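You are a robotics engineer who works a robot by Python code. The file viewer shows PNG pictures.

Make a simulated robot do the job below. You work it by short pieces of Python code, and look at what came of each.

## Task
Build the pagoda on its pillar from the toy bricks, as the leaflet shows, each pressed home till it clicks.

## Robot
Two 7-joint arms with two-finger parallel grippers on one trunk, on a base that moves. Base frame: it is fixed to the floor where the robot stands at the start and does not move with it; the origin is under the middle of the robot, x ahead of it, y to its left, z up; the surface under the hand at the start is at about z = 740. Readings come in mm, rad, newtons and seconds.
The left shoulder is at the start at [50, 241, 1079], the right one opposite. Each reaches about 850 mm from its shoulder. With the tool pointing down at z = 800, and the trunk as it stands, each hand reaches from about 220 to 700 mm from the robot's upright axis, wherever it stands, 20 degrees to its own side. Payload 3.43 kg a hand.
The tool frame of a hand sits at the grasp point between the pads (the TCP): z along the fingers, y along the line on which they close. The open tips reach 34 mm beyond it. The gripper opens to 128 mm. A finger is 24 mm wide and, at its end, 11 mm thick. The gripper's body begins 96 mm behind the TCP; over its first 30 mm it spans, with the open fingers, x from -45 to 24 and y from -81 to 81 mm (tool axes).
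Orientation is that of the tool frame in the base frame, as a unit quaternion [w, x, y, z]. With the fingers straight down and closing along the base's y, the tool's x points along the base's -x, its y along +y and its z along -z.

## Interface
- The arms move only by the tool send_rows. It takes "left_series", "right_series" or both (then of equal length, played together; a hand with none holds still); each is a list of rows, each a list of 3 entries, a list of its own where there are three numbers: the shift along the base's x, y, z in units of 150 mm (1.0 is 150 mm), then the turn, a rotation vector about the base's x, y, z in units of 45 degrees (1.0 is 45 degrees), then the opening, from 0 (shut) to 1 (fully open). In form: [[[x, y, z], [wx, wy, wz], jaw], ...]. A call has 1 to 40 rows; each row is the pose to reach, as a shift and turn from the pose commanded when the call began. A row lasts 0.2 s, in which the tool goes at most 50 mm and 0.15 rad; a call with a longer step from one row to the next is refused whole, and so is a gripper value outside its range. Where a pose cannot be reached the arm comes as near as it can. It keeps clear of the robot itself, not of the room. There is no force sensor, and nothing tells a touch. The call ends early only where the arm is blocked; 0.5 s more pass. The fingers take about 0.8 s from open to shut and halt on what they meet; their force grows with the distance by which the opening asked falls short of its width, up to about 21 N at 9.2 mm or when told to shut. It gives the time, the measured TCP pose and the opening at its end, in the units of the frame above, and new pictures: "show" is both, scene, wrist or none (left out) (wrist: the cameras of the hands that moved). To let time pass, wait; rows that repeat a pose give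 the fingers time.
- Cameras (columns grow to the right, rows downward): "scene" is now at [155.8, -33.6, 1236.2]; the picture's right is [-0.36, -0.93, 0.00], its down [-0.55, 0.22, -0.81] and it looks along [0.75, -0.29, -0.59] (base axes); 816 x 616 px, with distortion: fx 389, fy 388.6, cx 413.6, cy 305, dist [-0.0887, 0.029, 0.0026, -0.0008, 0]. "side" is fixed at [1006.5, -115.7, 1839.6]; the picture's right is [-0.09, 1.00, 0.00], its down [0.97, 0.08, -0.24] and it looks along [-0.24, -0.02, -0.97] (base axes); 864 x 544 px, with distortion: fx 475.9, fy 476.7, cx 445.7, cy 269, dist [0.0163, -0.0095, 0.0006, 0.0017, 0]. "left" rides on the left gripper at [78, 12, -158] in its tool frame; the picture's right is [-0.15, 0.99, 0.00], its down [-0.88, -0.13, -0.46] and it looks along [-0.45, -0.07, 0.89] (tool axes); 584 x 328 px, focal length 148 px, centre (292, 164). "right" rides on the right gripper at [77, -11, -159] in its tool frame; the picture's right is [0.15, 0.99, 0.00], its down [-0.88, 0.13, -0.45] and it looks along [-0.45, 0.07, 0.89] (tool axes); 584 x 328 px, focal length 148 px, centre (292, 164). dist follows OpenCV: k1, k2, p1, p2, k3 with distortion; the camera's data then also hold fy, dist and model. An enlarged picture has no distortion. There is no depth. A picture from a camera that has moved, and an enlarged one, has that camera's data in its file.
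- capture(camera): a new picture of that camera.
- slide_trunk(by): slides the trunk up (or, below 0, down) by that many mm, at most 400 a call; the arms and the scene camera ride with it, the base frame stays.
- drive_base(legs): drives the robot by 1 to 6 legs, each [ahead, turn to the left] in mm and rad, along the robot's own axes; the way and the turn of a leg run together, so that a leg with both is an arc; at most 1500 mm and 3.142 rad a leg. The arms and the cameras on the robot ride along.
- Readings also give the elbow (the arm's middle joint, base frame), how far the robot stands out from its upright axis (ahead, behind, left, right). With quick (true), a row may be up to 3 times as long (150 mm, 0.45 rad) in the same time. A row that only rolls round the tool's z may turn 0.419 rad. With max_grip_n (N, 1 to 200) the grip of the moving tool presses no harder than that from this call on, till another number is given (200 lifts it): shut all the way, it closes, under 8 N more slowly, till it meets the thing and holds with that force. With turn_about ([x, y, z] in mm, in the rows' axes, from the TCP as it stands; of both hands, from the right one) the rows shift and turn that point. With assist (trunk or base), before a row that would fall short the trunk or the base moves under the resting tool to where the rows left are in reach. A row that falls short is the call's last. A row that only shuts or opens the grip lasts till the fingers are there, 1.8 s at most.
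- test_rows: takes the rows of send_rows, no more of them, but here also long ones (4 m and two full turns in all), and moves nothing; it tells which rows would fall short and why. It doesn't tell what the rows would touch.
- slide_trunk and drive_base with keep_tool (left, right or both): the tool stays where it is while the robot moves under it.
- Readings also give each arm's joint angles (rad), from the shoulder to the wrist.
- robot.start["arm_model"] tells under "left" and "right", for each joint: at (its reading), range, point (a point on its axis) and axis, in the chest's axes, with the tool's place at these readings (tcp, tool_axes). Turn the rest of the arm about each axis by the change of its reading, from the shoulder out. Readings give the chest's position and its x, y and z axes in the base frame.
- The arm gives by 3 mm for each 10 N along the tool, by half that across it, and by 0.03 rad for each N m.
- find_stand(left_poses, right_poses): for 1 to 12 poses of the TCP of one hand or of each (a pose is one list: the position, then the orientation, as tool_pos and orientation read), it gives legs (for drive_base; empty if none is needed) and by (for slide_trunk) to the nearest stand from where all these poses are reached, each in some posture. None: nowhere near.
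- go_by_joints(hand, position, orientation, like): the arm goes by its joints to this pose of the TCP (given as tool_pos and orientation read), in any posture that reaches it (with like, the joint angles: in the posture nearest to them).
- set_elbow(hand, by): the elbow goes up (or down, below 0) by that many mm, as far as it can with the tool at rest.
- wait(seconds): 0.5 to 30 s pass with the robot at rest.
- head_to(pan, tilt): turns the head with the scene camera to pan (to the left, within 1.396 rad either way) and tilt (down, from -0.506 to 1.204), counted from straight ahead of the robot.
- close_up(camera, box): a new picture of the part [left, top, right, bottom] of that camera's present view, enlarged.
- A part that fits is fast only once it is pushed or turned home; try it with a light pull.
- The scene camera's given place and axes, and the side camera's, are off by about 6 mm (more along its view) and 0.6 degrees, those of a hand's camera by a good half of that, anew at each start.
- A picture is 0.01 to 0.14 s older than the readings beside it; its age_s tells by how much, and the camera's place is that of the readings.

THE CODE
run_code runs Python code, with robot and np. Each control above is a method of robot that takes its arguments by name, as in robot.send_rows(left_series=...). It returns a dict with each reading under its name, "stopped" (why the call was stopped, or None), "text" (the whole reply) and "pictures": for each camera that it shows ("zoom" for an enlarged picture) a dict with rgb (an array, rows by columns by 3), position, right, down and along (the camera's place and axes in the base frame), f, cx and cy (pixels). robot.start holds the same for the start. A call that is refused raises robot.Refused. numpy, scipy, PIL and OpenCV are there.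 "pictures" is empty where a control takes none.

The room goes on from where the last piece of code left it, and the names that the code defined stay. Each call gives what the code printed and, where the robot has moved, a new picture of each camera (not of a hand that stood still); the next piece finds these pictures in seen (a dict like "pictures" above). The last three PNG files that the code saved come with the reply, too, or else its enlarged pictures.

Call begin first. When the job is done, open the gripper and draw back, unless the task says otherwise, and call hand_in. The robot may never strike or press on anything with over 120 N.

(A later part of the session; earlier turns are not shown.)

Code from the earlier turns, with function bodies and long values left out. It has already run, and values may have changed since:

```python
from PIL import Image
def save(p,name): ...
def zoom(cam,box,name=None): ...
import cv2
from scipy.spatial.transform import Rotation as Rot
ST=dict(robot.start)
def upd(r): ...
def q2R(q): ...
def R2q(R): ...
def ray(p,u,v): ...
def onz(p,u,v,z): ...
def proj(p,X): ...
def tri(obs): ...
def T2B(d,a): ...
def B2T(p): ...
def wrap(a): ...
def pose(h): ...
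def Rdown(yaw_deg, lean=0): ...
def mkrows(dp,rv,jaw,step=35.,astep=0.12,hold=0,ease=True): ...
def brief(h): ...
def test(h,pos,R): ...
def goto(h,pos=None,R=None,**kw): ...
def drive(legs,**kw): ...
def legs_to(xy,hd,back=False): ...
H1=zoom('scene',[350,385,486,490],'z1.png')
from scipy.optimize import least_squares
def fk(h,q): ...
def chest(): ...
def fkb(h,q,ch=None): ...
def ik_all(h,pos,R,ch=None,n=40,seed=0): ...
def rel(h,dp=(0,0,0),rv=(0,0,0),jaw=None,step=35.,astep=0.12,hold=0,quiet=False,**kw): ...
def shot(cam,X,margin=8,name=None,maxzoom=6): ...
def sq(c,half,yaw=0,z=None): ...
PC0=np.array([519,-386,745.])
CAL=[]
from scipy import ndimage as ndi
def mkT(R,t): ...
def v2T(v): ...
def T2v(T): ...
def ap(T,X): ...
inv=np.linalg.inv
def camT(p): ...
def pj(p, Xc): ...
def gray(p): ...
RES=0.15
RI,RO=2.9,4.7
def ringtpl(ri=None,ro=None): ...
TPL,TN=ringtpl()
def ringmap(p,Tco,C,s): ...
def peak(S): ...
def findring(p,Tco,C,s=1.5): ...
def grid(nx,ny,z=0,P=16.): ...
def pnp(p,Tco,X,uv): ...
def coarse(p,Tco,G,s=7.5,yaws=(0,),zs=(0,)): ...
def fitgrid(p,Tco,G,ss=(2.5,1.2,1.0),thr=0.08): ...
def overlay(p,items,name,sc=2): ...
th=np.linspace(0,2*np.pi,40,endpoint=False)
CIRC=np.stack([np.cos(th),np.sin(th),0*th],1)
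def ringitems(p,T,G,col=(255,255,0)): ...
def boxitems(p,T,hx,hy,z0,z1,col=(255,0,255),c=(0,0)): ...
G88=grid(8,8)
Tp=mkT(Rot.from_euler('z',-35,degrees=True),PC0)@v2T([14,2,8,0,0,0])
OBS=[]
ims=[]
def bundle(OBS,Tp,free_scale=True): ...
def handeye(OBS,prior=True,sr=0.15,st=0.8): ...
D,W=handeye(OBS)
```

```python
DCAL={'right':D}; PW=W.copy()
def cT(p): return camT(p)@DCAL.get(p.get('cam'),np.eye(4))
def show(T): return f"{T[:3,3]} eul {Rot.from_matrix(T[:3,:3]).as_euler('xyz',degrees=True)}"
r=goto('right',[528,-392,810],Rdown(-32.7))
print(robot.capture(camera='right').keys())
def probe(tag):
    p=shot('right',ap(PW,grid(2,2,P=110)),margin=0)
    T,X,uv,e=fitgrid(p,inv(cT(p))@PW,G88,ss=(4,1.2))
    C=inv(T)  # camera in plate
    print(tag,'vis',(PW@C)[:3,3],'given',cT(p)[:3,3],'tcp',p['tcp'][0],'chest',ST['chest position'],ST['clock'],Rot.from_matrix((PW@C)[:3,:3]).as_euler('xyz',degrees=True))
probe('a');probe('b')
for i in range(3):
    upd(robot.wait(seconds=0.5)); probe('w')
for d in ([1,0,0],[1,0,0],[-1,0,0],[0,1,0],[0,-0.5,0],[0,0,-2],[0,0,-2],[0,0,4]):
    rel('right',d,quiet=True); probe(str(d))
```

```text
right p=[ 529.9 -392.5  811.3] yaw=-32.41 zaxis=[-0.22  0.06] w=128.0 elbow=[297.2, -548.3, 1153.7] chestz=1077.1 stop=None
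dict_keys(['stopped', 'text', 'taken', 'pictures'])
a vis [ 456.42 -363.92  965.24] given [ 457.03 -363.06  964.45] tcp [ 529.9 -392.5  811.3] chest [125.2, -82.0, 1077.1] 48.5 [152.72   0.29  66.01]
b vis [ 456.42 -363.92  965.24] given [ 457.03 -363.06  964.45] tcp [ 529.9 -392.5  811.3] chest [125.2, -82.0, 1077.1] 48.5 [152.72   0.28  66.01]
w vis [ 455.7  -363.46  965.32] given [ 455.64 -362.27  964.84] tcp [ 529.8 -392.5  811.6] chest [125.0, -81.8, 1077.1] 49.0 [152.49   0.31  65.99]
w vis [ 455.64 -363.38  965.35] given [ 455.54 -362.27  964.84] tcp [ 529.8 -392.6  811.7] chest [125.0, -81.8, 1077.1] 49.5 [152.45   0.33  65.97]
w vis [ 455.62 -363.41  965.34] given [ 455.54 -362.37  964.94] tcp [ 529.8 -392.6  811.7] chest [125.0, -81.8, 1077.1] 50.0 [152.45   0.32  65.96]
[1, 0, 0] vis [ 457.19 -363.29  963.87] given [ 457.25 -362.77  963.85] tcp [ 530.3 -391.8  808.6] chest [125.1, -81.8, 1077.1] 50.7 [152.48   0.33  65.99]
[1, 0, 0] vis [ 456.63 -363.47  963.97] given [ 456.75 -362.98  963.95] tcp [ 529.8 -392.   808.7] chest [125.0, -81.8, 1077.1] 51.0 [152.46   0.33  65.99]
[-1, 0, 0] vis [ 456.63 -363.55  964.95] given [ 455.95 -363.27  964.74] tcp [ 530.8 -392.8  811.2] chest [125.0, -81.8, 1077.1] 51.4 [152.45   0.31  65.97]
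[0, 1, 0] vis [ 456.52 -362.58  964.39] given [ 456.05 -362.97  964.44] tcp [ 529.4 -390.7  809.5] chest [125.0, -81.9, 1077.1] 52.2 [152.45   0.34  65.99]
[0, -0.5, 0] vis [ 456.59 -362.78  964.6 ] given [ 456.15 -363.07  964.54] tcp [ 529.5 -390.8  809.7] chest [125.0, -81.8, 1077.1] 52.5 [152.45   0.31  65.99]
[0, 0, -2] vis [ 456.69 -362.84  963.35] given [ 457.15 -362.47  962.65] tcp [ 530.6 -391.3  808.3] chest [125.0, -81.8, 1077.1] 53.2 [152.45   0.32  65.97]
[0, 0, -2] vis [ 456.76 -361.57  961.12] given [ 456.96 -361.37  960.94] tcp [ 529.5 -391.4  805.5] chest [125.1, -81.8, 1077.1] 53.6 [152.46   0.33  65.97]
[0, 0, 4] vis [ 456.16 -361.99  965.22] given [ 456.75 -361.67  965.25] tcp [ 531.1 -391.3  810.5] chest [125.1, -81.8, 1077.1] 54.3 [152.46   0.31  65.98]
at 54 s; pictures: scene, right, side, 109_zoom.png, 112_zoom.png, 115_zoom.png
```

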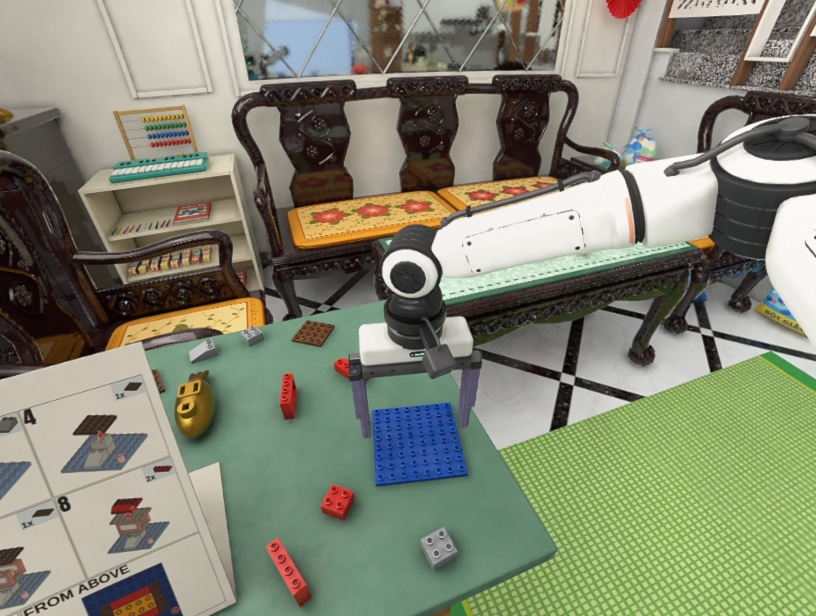

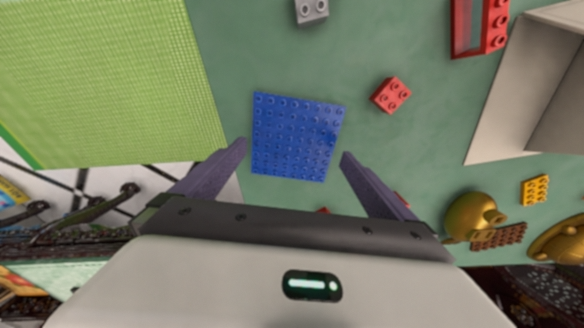

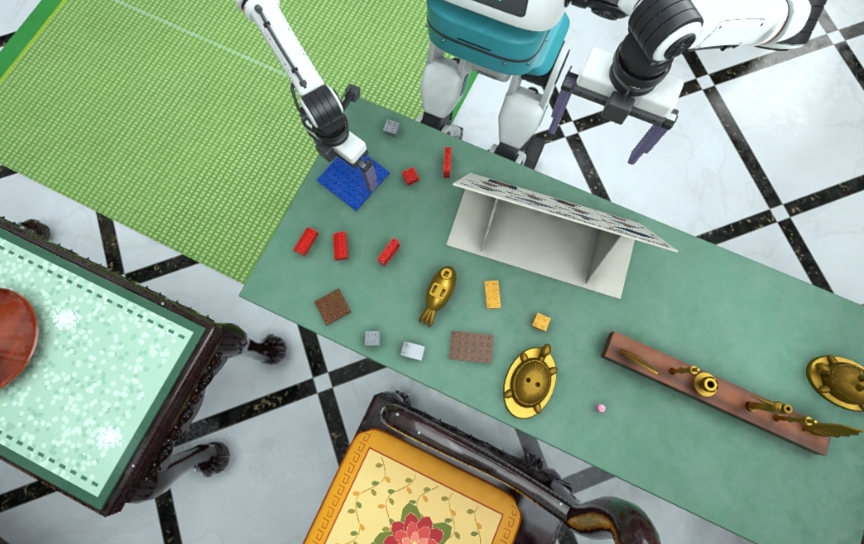

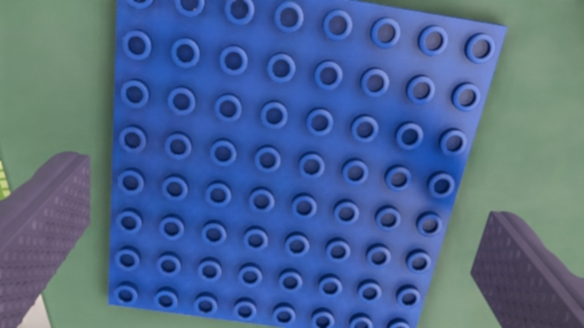

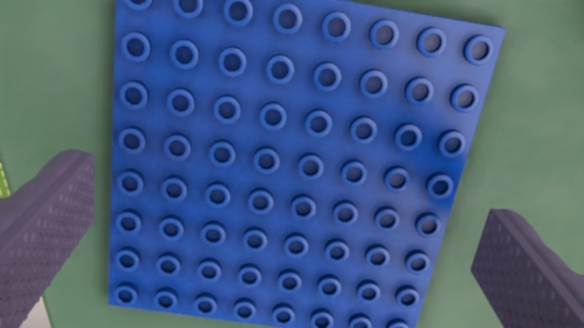

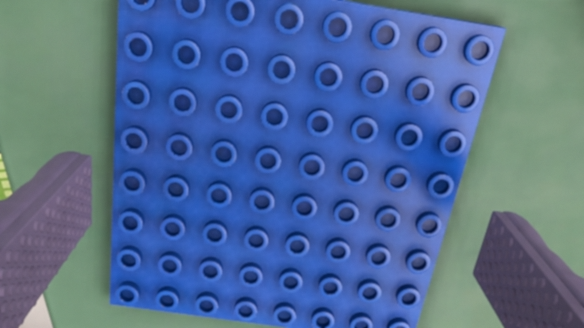

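```python
Th=inv(camT(H1))@mkT(Rot.from_euler('z',-33,degrees=True),[514,-381,756])
Th=coarse(H1,Th,G88[::3],zs=(-10,0,10)); Th,X,uv,e=fitgrid(H1,Th,G88); print(len(X),np.median(e),show(camT(H1)@Th))
cor=np.array([(163,577),(692,516),(590,102),(145,145),(164,591),(692,530)],float)
def f(v):
    h,z1,z2=v; P=np.array([[-h,h,z1],[-h,-h,z1],[h,-h,z1],[h,h,z1],[-h,h,z2],[-h,-h,z2]]); return (pj(H1,ap(Th,P))-cor).ravel()
o=least_squares(f,[64,-4,-10]); print(o.x,o.fun)
overlay(H1,ringitems(H1,Th,G88[::9])+boxitems(H1,Th,o.x[0],o.x[0],o.x[1],o.x[2]),'z1.png',sc=2)
# nominal mount
Ms=[inv(mkT(p['tcp'][1],p['tcp'][0]))@camT(p) for p in CAL]
MN={'right':mkT(Rot.from_matrix([m[:3,:3] for m in Ms]).mean(),[77,-11.5,-158.6])}
p=shot('right',ap(PW,grid(2,2,P=170)),margin=0)
Tct=inv(MN['right']@D)
its=[]
for sgn in(-1,1):
    its+=boxitems(p,Tct,12,5.5,34,0,c=(0,sgn*(64+5.5)))
overlay(p,its,'z2.png')
```

```text
64 0.034582045615648 [ 523.07 -388.26  739.89] eul [ -0.17   0.46 -33.29]
[ 63.6   -4.24 -10.29] [-1.12  0.53  0.29 -0.38 -1.09 -0.3  -0.54  0.28 -0.53  0.32 -1.67 -0.49]
at 54 s; pictures: z1.png, z2.png
```

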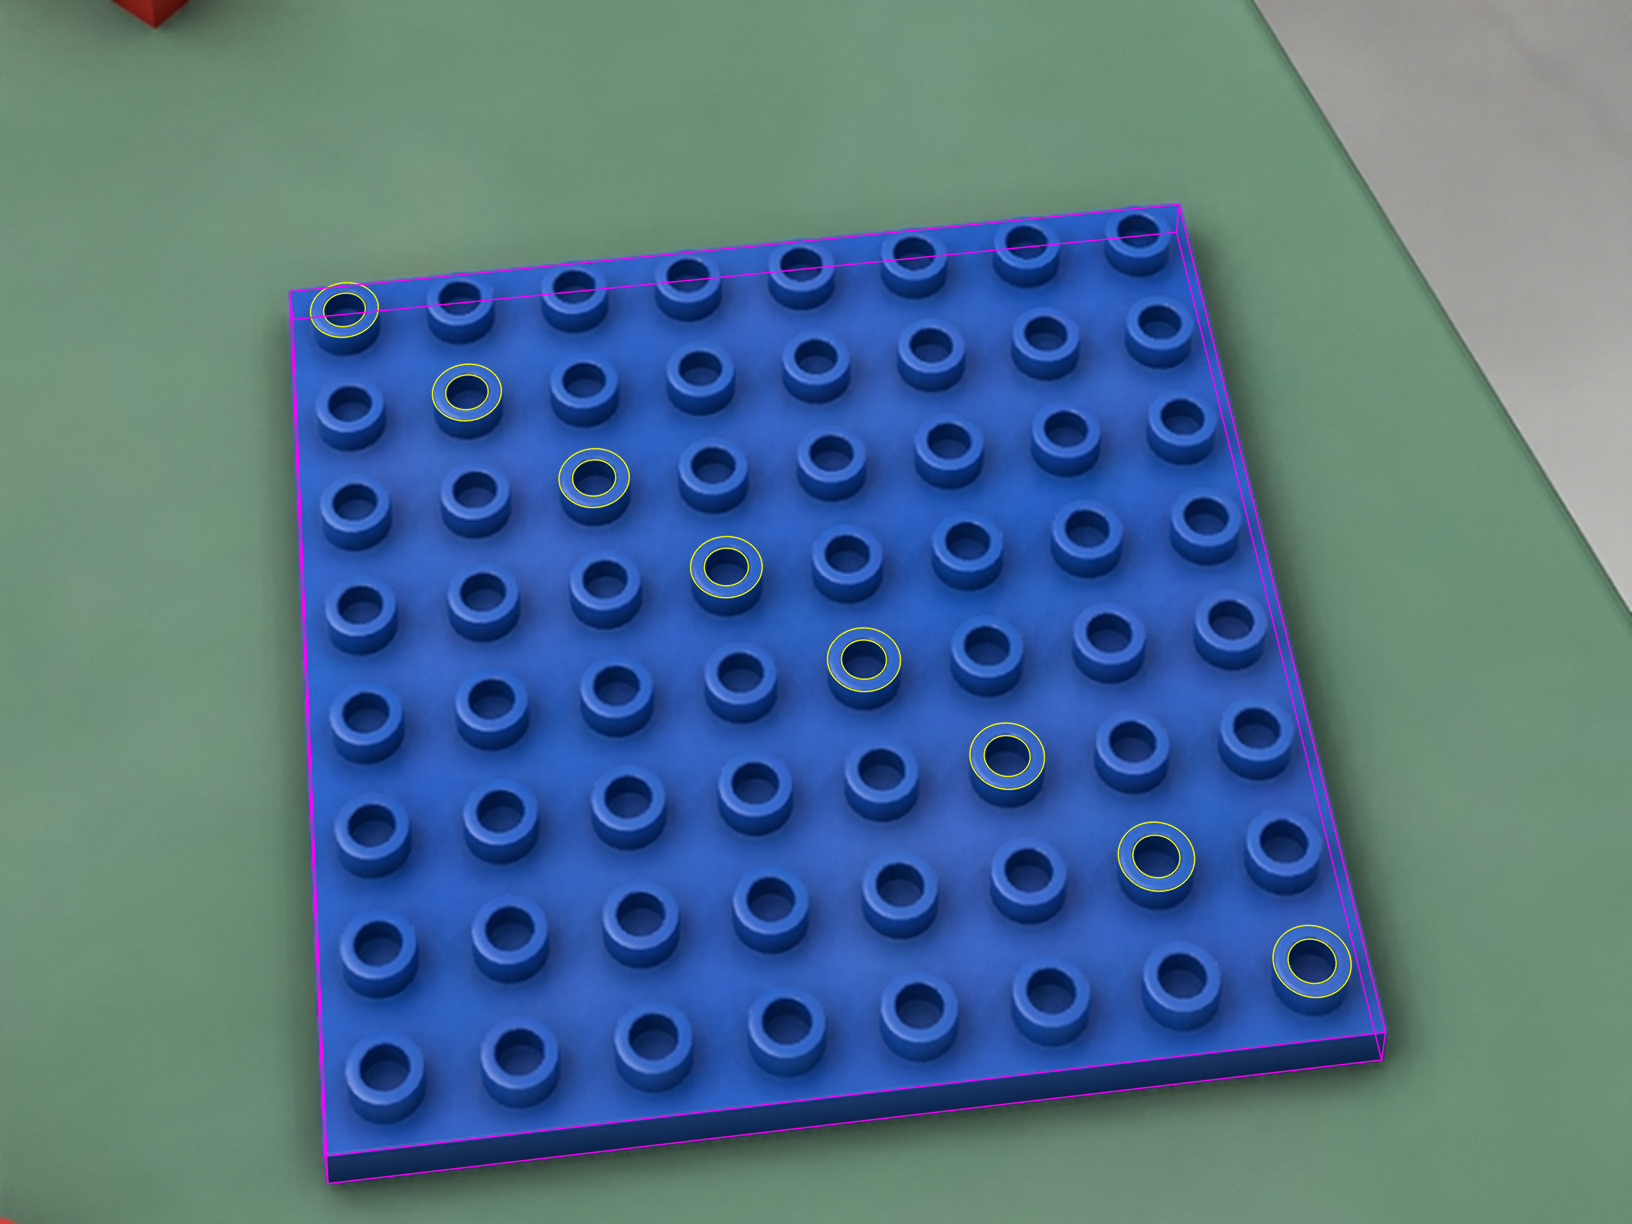

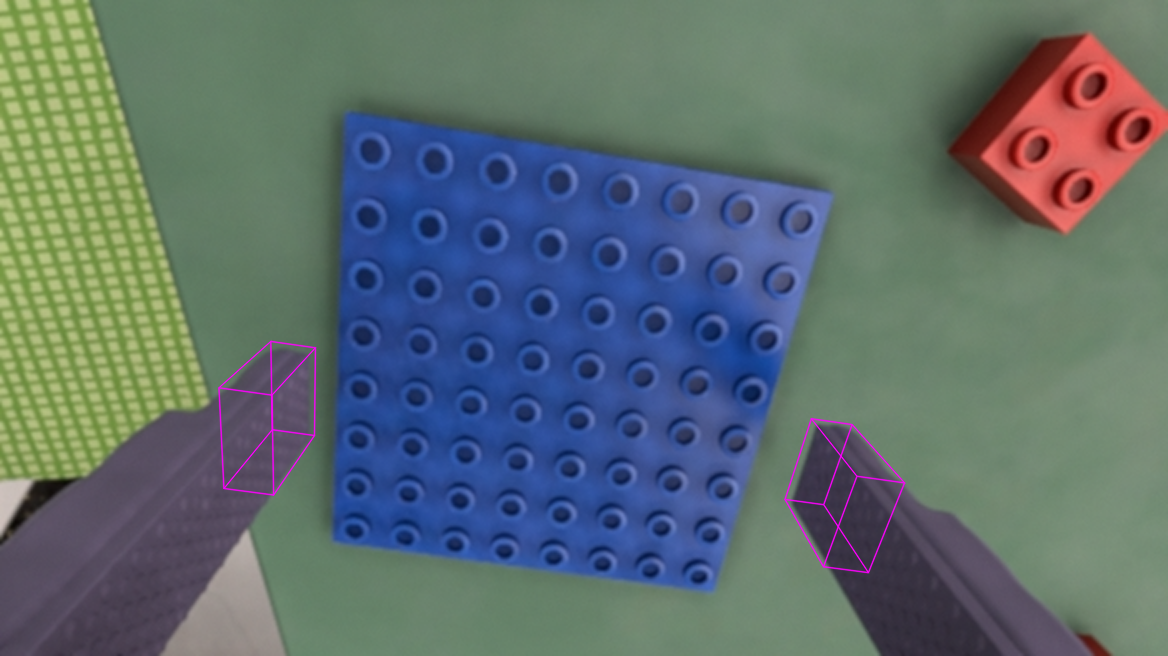

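```python
def TC(h): return MN[h]@DCAL[h]   # camera in tool
def fitplate(p,T0,G=G88,first=5,yaws=(0,),mask=None):
    T=coarse(p,T0,G[::2],s=first,yaws=yaws)
    return fitgrid(p,T,G,ss=(1.8,1.0))
def toolvis(tag=''):
    p=shot('right',ap(PW,grid(2,2,P=120)),margin=0)
    T,X,uv,e=fitplate(p,inv(cT(p))@PW)
    Tt=PW@inv(T)@inv(TC('right'))
    print(tag,len(X),'tool by vision',show(Tt),'read',p['tcp'][0]); return Tt
r=goto('right',[528,-392,960],Rdown(-32.7),hold=2); toolvis('high')
c=ap(PW,[95,0,0])
r=goto('right',[c[0],c[1],800],Rdown(-32.7),jaw=0.25,hold=2); toolvis()
r=goto('right',[c[0],c[1],781],hold=2); toolvis()
for i in range(7):
    rel('right',[0,0,-1.5],hold=2,quiet=True); toolvis(f'{-1.5*(i+1)}')
rel('right',[0,0,40])
save(CAL[0],'z1.png')
```

```text
right p=[ 527.2 -392.   960.6] yaw=-32.41 zaxis=[ 0.08 -0.14] w=128.0 elbow=[269.3, -543.6, 1211.0] chestz=1079.0 stop=None
high 62 tool by vision [ 526.47 -392.89  959.57] eul [-179.89    0.16  147.54] read [ 527.2 -392.   960.6]
right p=[ 608.5 -445.8  800.6] yaw=-33.13 zaxis=[-0.08  0.14] w=32.3 elbow=[331.3, -523.2, 1125.6] chestz=1076.5 stop=None
 59 tool by vision [ 608.11 -447.64  800.1 ] eul [179.97  -0.93 146.83] read [ 608.5 -445.8  800.6]
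right p=[ 606.8 -441.9  781.7] yaw=-33.13 zaxis=[-0.08  0.14] w=32.3 elbow=[335.3, -519.5, 1115.7] chestz=1076.5 stop=None
 57 tool by vision [ 605.98 -443.52  780.72] eul [-179.99   -0.85  146.81] read [ 606.8 -441.9  781.7]
-1.5 57 tool by vision [ 605.5  -444.18  778.31] eul [179.96  -0.84 146.82] read [ 605.8 -443.6  778.6]
-3.0 57 tool by vision [ 605.47 -444.24  777.3 ] eul [-180.     -0.85  146.8 ] read [ 606.4 -443.4  779.2]
-4.5 56 tool by vision [ 606.14 -443.44  775.17] eul [179.99  -0.86 146.8 ] read [ 606.8 -442.5  776.3]
-6.0 57 tool by vision [ 605.23 -442.53  773.67] eul [-179.99   -0.84  146.84] read [ 604.7 -442.   774.8]
-7.5 55 tool by vision [ 605.88 -443.49  772.98] eul [-180.     -0.85  146.76] read [ 606.7 -442.7  774.5]
-9.0 55 tool by vision [ 606.12 -443.07  773.03] eul [-179.94   -0.76  146.77] read [ 606.9 -442.3  774.4]
-10.5 55 tool by vision [ 606.09 -442.99  772.97] eul [-179.94   -0.68  146.77] read [ 606.9 -442.3  774.4]
right p=[ 608.  -444.4  810.3] yaw=-33.10 zaxis=[-0.15  0.28] w=32.1 elbow=[327.4, -523.2, 1129.7] chestz=1075.9 stop=None
at 65 s; pictures: scene, right, side, z1.png
```

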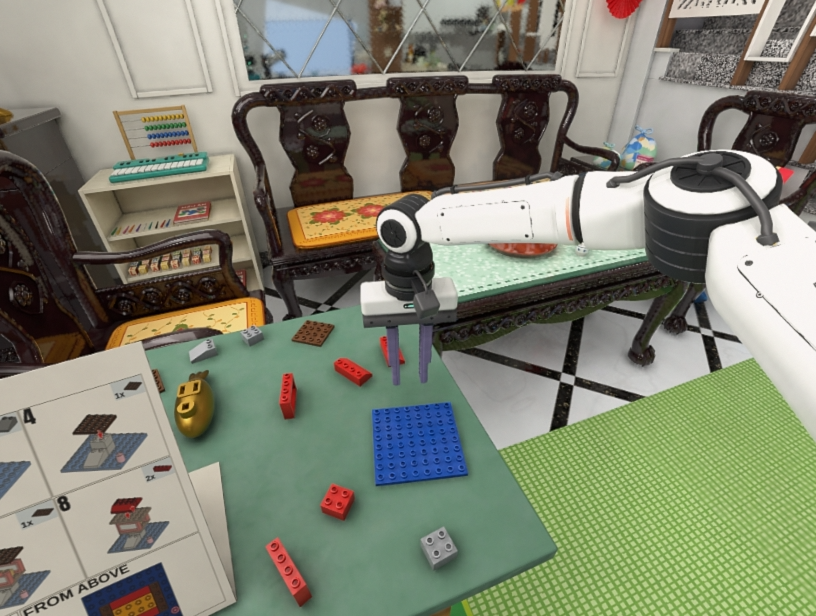

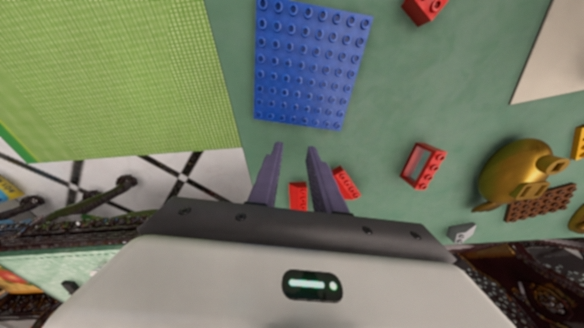

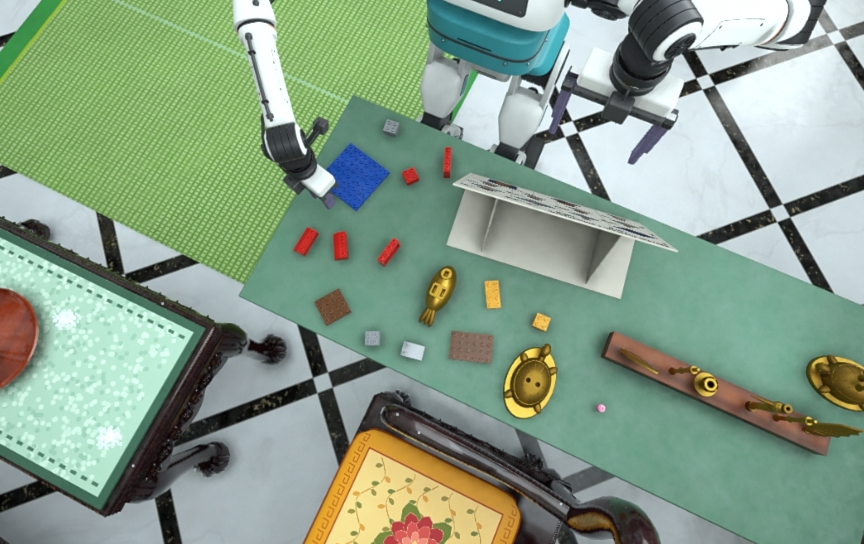

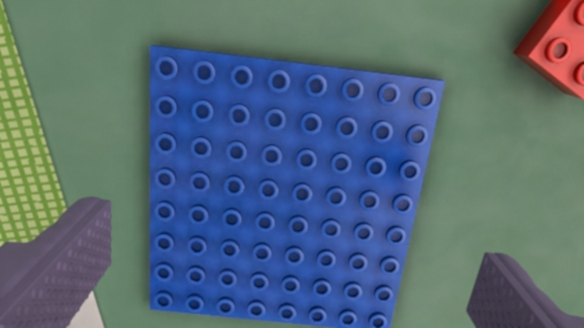

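```python
def eul(T): return Rot.from_matrix(T[:3,:3]).as_euler('xyz',degrees=True)
def cmp():
    p=shot('right',ap(PW,grid(2,2,P=120)),margin=0)
    T,X,uv,e=fitplate(p,inv(cT(p))@PW)
    print(len(X),np.median(e).round(2),'plate via given cam',show(cT(p)@T))
    print('   tool: vision',show(PW@inv(T)@inv(TC('right'))),'| cam',show(camT(p)@inv(MN['right'])),'| read',show(mkT(p['tcp'][1],p['tcp'][0])))
    return p,T,X
p,T,X=cmp(); overlay(p,ringitems(p,T,X),'z1.png')
r=goto('right',[528,-392,810],Rdown(-32.7),hold=3,quiet=True); p,T,X=cmp()
r=goto('right',[490,-370,810],Rdown(-32.7),hold=3,quiet=True); p,T,X=cmp()
r=goto('right',[560,-400,830],Rdown(-32.7),hold=3,quiet=True); p,T,X=cmp()
```

```text
61 0.1 plate via given cam [ 527.07 -391.96  751.27] eul [  0.04  -0.64 -32.63]
   tool: vision [ 606.76 -444.07  808.97] eul [-179.98   -0.87  146.8 ] | cam [ 605.53 -443.16  809.48] eul [179.88  -0.19 146.9 ] | read [ 608.  -444.4  810.3] eul [179.85  -0.28 146.9 ]
50 0.08 plate via given cam [ 527.08 -392.41  750.84] eul [ -0.08   0.09 -32.66]
   tool: vision [ 524.25 -389.52  808.64] eul [179.93   0.19 147.39] | cam [ 523.63 -389.49  807.61] eul [179.93   0.14 147.45] | read [ 525.7 -388.8  810.2] eul [-179.89    0.03  147.37]
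40 0.1 plate via given cam [ 527.78 -391.94  751.48] eul [  0.05  -0.06 -32.77]
   tool: vision [ 490.46 -371.96  810.78] eul [179.99  -0.05 147.38] | cam [ 490.36 -371.45  810.31] eul [179.86   0.06 147.33] | read [ 491.7 -371.3  811.4] eul [-180.      0.    147.37]
59 0.07 plate via given cam [ 527.46 -392.88  752.19] eul [ -0.07   0.26 -32.76]
   tool: vision [ 558.62 -401.61  827.63] eul [179.95   0.23 147.4 ] | cam [ 558.56 -402.22  827.83] eul [179.93   0.01 147.35] | read [ 560.1 -401.5  829. ] eul [-180.      0.    147.37]
at 69 s; pictures: scene, right, side, z1.png
```

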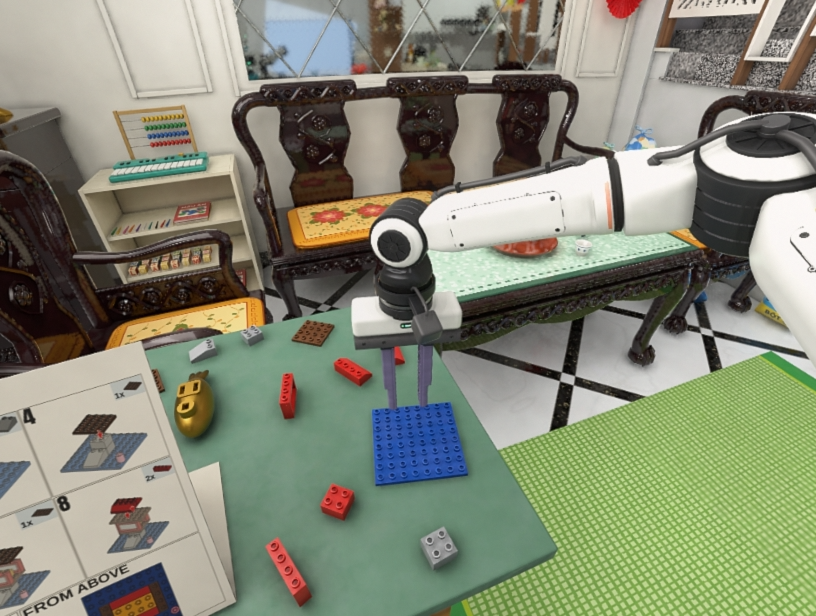

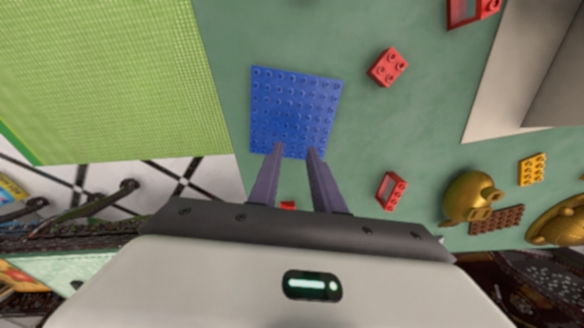

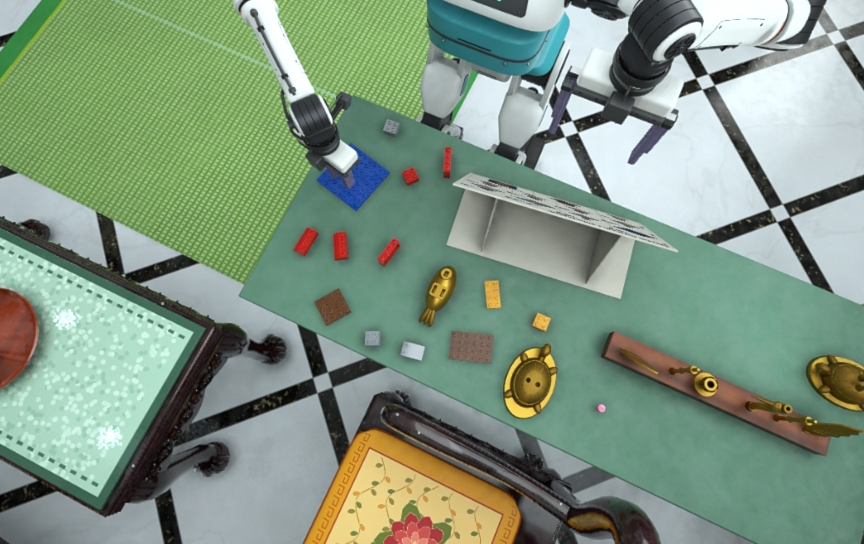

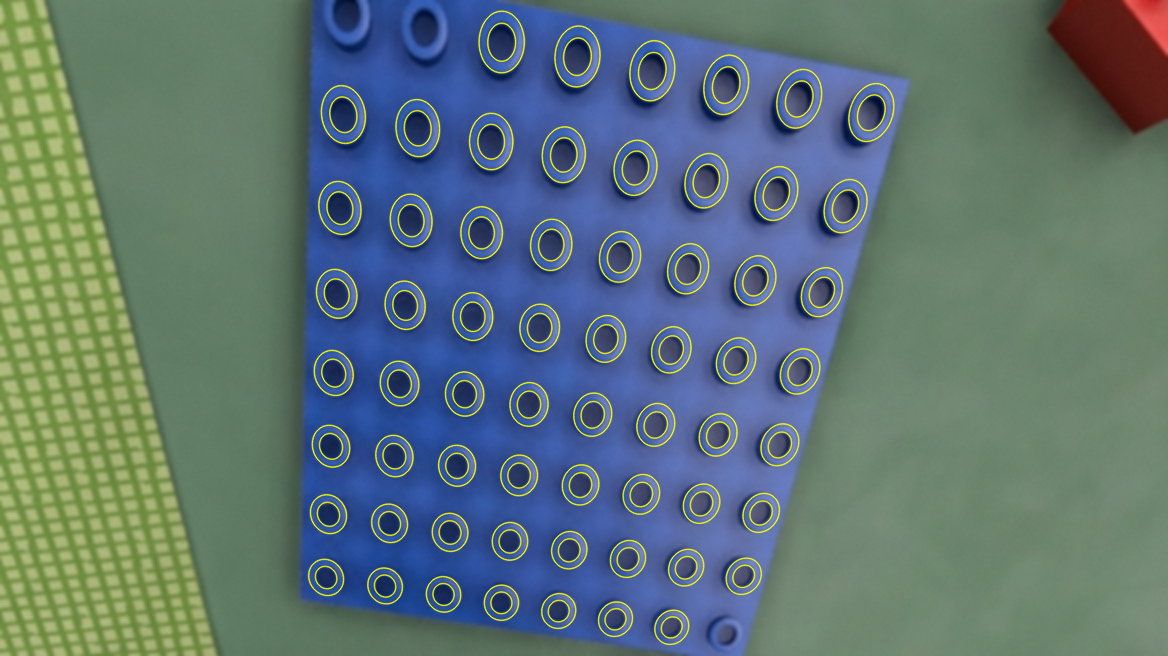

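```python
MN['right']=v2T([-0.5,0,1.3,0,0,0])@MN['right']
SH=4.25; ZT=740.6; BH=19.2; PH=6.4; GAP=0.2
def prism(prof,hy):
    # prof: convex polygon in (x,z), counter-clockwise seen from -y ; returns edges with the two face normals
    prof=np.array(prof,float); n=len(prof); E=[]; N=[]
    for i in range(n):
        d=prof[(i+1)%n]-prof[i]; N.append(np.array([d[1],0,-d[0]])/np.hypot(*d))
    for i in range(n):
        a,b=prof[i],prof[(i+1)%n]
        for sg in(-1,1): E.append((np.array([a[0],sg*hy,a[1]]),np.array([b[0],sg*hy,b[1]]),N[i],np.array([0,sg,0.])))
        E.append((np.array([a[0],-hy,a[1]]),np.array([a[0],hy,a[1]]),N[i],N[i-1]))
    return E
def block(nx,ny,H):
    hx,hy=nx*8-GAP,ny*8-GAP
    return dict(H=H,hx=hx,hy=hy,S=grid(nx,ny,H+SH),E=prism([(-hx,0),(hx,0),(hx,H),(-hx,H)],hy))
def slope(nx,ny,lip):
    hx,hy=nx*8-GAP,ny*8-GAP
    return dict(H=BH,hx=hx,hy=hy,S=grid(1,ny,BH+SH)+[nx*8-8,0,0],E=prism([(-hx,0),(hx,0),(hx,BH),(nx*8-16,BH),(-hx,lip)],hy))
MOD=dict(base=block(8,8,PH),b22=block(2,2,BH),p44=block(4,4,PH),p46=block(4,6,PH),p24=block(2,4,PH),win=block(1,4,2*BH),rs=slope(2,4,6.4),gs=slope(3,2,6.4),pink=dict(H=BH,hx=7.8,hy=7.8,S=grid(1,1,BH+SH),E=[]))
def hullmask(p,Tc,pts,mask,dil=0):
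    Xc=ap(Tc,pts); Xc=Xc[Xc[:,2]>20]
    cv2.fillConvexPoly(mask,cv2.convexHull(np.round(pj(p,Xc)).astype(np.int32)),1)
def fingermask(p,m=1.2):
    mask=np.zeros(p['rgb'].shape[:2],np.uint8)
    if p.get('cam') not in MN: return mask
    T=inv(TC(p['cam'])); w=p['width']/2
    for sg in(-1,1):
        hullmask(p,T,[[x,sg*y,z] for x in(-12-m,12+m) for y in(w-m,w+11+m) for z in(34+m,-70)],mask)
        hullmask(p,T,[[x,sg*y,z] for x in(-12-m,12+m) for y in(w-m,w+18+m) for z in(-5,-70)],mask)
    return mask
def partmask(p,Tco,M,mask,m=1.0):
    pts=[[x,y,z] for x in(-M['hx']-m,M['hx']+m) for y in(-M['hy']-m,M['hy']+m) for z in(0,M['H']+m)]
    pts=np.vstack([pts]+[C+CIRC[::4]*(RO+m) for C in M['S']])
    hullmask(p,Tco,pts,mask); return mask
def inmask(mask,uv):
    u=np.round(uv[...,0]).astype(int); v=np.round(uv[...,1]).astype(int); H,W=mask.shape
    out=(u<2)|(v<2)|(u>W-3)|(v>H-3)
    return out|(mask[np.clip(v,0,H-1),np.clip(u,0,W-1)]>0)
def visedges(Tco,M,th=0.0):
    c=inv(Tco)[:3,3]; out=[]
    for a,b,n1,n2 in M['E']:
        v=c-(a+b)/2; v=v/np.linalg.norm(v); d1,d2=v@n1,v@n2
        if max(d1,d2)>0 and min(abs(d1),abs(d2))>=th: out.append((a,b))
    return out
def colim(p):
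    if 'c' not in p: p['c']=np.asarray(p['rgb']).astype(np.float32)
    return p['c']
def edgeobs(p,Tco,M,mask,s):
    im=colim(p); m2=mask.copy(); out=[]
    for C in M['S']: hullmask(p,Tco,np.vstack([C+CIRC[::2]*(RO+1.0)+[0,0,0.5],C+CIRC[::2]*(RO+1.0)-[0,0,SH]]),m2)
    for a,b in visedges(Tco,M,0.07):
        L=np.linalg.norm(b-a); n=int((L-3)/2.5)
        if n<1: continue
        ua,ub=pj(p,ap(Tco,[a,b])); d=ub-ua; pl=np.linalg.norm(d)
        if pl<6: continue
        d=d/pl; nr=np.array([-d[1],d[0]]); ppm=p['f']/ap(Tco,a)[2]
        ts=np.arange(-s*ppm-1,s*ppm+1.01,0.25)
        for t in (1.5+(np.arange(n)+0.5)*(L-3)/n)/L:
            X=a+(b-a)*t; u=pj(p,ap(Tco,X))
            if inmask(m2,np.array([u,u+nr*1.5,u-nr*1.5])).any(): continue
            g=u+ts[:,None,None]*nr+np.linspace(-1,1,5)[None,:,None]*d*pl/L
            pr=cv2.remap(im,g[...,0].astype(np.float32),g[...,1].astype(np.float32),cv2.INTER_LINEAR,borderMode=cv2.BORDER_REPLICATE).mean(1)
            gr=np.linalg.norm(ndi.gaussian_filter1d(pr,3,axis=0,order=1,mode='nearest'),axis=1)*4
            k=gr.argmax()
            if k<4 or k>len(gr)-5 or gr[k]<3.5: continue
            off=ts[k]+0.25*0.5*(gr[k-1]-gr[k+1])/(gr[k-1]-2*gr[k]+gr[k+1]-1e-9)
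            out.append((X,u+nr*off,nr))
    return out
def ringobs(p,Tco,S,mask,s,thr=0.05):
    out=[]
    for C in S:
        if inmask(mask,pj(p,ap(Tco,C+CIRC[::4]*RO))).any(): continue
        o=findring(p,Tco,C,s)
        if o and o[1]>thr: out.append((C,o[0]))
    return out
def fit(p,T0,M,mask=None,sig=(10,10,1,0.1,0.1,10),ss=(2,1,0.7),edges=True,prior=None,extra=None):
    # T0: part in camera; sig: prior sigmas (mm, deg) about prior in part axes
    if mask is None: mask=fingermask(p)
    prior=T0 if prior is None else prior; T=T0; sg=np.array(sig,float)*[1,1,1,np.pi/180,np.pi/180,np.pi/180]
    for s in ss:
        ro=ringobs(p,T,M['S'],mask,s); eo=edgeobs(p,T,M,mask,s) if edges else []
        RX=np.array([a[0] for a in ro]).reshape(-1,3); RU=np.array([a[1] for a in ro]).reshape(-1,2)
        EX=np.array([a[0] for a in eo]).reshape(-1,3); EU=np.array([a[1] for a in eo]).reshape(-1,2); EN=np.array([a[2] for a in eo]).reshape(-1,2)
        ppm=p['f']/T[2,3]
        def f(v):
            Tt=prior@v2T(v)
            r=np.r_[(pj(p,ap(Tt,RX))-RU).ravel()/(0.06*ppm),((pj(p,ap(Tt,EX))-EU)*EN).sum(1)/(0.2*ppm)]
            r=np.sign(r)*np.sqrt(2*np.log1p(r*r/2))
            return np.r_[r,v/sg]
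        o=least_squares(f,T2v(inv(prior)@T),x_scale=[1,1,1,.02,.02,.02]); T=prior@v2T(o.x)
    er=np.linalg.norm(pj(p,ap(T,RX))-RU,axis=1)/ppm; ee=np.abs(((pj(p,ap(T,EX))-EU)*EN).sum(1))/ppm
    info=dict(nr=len(RX),ne=len(EX),er=round(float(np.median(er)),2) if len(er) else None,ee=round(float(np.median(ee)),2) if len(ee) else None)
    return T,info,(RX,EU)
def search(p,T0,M,s=12,yaws=range(-12,13,3),zs=(0,)):
    S=M['S'] if len(M['S'])<30 else M['S'][::2]
    return coarse(p,T0,S,s=s,yaws=yaws,zs=zs)
def items(p,T,M,col=(255,255,0),rings=None):
    it=[(pj(p,ap(T,[a,b])),col,False) for a,b in visedges(T,M)]
    if not M['E']: it+=[(pj(p,ap(T,CIRC*M['hx']+[0,0,z])),col,True) for z in(0,M['H'])]
    return it+ringitems(p,T,M['S'] if rings is None else rings,col)
def flat(x,y,yaw,z=None): return mkT(Rot.from_euler('z',yaw,degrees=True),[x,y,ZT if z is None else z])
def yawof(T): return float(np.degrees(np.arctan2(T[1,0],T[0,0])))
def level(T,z=None): return flat(T[0,3],T[1,3],yawof(T),T[2,3] if z is None else z)
r=goto('right',[430,-560,900],Rdown(-32.7),jaw=1,quiet=True)
SA=zoom('side',[270,90,510,290]); SB=zoom('side',[290,250,640,440])
def rough(P,kind,uvs,toward):
    M=MOD[kind]; z=ZT+M['H']+SH; X=np.array([onz(P,u,v,z) for u,v in uvs]); c=X.mean(0)
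    d=onz(P,*toward[1],z)-onz(P,*toward[0],z); yaw=np.degrees(np.arctan2(d[1],d[0]))-90
    T=flat(c[0],c[1],yaw); T=T@v2T([-M['S'][:,0].mean(),0,0,0,0,0]); return T
PARTS={}
spec=dict(base=('base',SA,[(324,152),(423,222),(338,316),(242,243)],[(324,152),(423,222)]),
 g1=('b22',SA,[(428,87),(445,90),(440,106),(423,103)],[(428,87),(445,90)]),
 r22=('b22',SA,[(475,224),(491,217),(498,232),(482,240)],[(475,224),(491,217)]),
 win1=('win',SA,[(589,161),(587,211)],[(589,161),(587,211)]),
 win2=('win',SA,[(442,412),(408,457)],[(408,457),(442,412)]),
 sl1=('rs',SA,[(219,386),(190,434)],[(190,434),(219,386)]),
 sl2=('rs',SA,[(300,392),(304,445)],[(304,445),(300,392)]),
 br44=('p44',SB,[(120,133),(151,192),(91,224),(60,165)],[(60,165),(120,133)]),
 g2=('b22',SB,[(194,246),(212,246),(212,265),(194,265)],[(194,246),(212,246)]),
 gs=('gs',SB,[(287,272),(284,291)],[(287,272),(284,291)]),
 br46=('p46',SB,[(399,237),(504,246),(498,318),(393,308)],[(399,237),(504,246)]),
 y24=('p24',SB,[(491,121),(509,120),(512,172),(494,173)],[(491,121),(494,173)]),
 y22=('b22',SB,[(618,202),(635,208),(629,226),(612,219)],[(618,202),(635,208)]),
 pink=('pink',SB,[(768,427)],[(700,427),(768,427)]))
KIND={k:v[0] for k,v in spec.items()}
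ia=[];ib=[]
for n,(k,P,uvs,tw) in spec.items():
    T=rough(P,k,uvs,tw); Tc=inv(camT(P))@T
    Tc=search(P,Tc,MOD[k],s=3,yaws=range(-4,5,2)); Tc,info,_=fit(P,Tc,MOD[k],sig=(5,5,0.01,0.01,0.01,5))
    PARTS[n]=camT(P)@Tc; print(n,PARTS[n][:3,3],round(yawof(PARTS[n]),1),B2T(PARTS[n][:3,3]),info)
    (ia if P is SA else ib).extend(items(P,Tc,MOD[k],rings=[]))
_=overlay(SA,ia,'z1.png'); _=overlay(SB,ib,'z2.png')
```

```text
base [ 525.1  -387.91  740.6 ] -33.9 [201.99 104.1 ] {'nr': 18, 'ne': 160, 'er': 0.41, 'ee': 0.45}
g1 [ 389.23 -306.93  740.6 ] -10.2 [ 46.94 135.34] {'nr': 1, 'ne': 55, 'er': 0.57, 'ee': 0.36}
r22 [ 515.84 -245.24  740.6 ] 30.4 [145.87 235.59] {'nr': 4, 'ne': 64, 'er': 0.14, 'ee': 0.23}
win1 [ 476.43 -157.18  740.6 ] -87.3 [ 79.45 305.55] {'nr': 4, 'ne': 12, 'er': 0.33, 'ee': 0.25}
win2 [ 716.39 -275.07  740.6 ] 60.0 [344.94 274.06] {'nr': 4, 'ne': 109, 'er': 0.27, 'ee': 0.27}
sl1 [ 702.85 -478.72  740.6 ] 67.9 [399.81  77.48] {'nr': 4, 'ne': 118, 'er': 0.34, 'ee': 0.31}
sl2 [ 707.7 -394.2  740.6] 101.9 [376.31 158.81] {'nr': 4, 'ne': 131, 'er': 0.2, 'ee': 0.26}
br44 [ 853.44 -392.75  740.6 ] 34.1 [513.29 208.59] {'nr': 14, 'ne': 116, 'er': 0.36, 'ee': 0.38}
g2 [ 918.82 -290.3   740.6 ] 4.9 [540.94 326.94] {'nr': 4, 'ne': 50, 'er': 0.18, 'ee': 0.21}
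gs [ 937.66 -196.73  740.6 ] -97.1 [527.62 421.46] {'nr': 2, 'ne': 19, 'er': 0.37, 'ee': 0.41}
br46 [917.59 -64.98 740.6 ] -0.0 [464.93 539.06] {'nr': 8, 'ne': 50, 'er': 0.34, 'ee': 0.29}
y24 [792.44 -24.29 740.6 ] -81.1 [333.38 535.87] {'nr': 8, 'ne': 90, 'er': 0.23, 'ee': 0.31}
y22 [849.15  89.18 740.6 ] -19.0 [349.17 661.73] {'nr': 4, 'ne': 48, 'er': 0.15, 'ee': 0.31}
pink [1025.68  225.44  740.6 ] 8.9 [470.42 848.9 ] {'nr': 1, 'ne': 0, 'er': 0.0, 'ee': None}
at 71 s; pictures: scene, right, side, z1.png, z2.png
```

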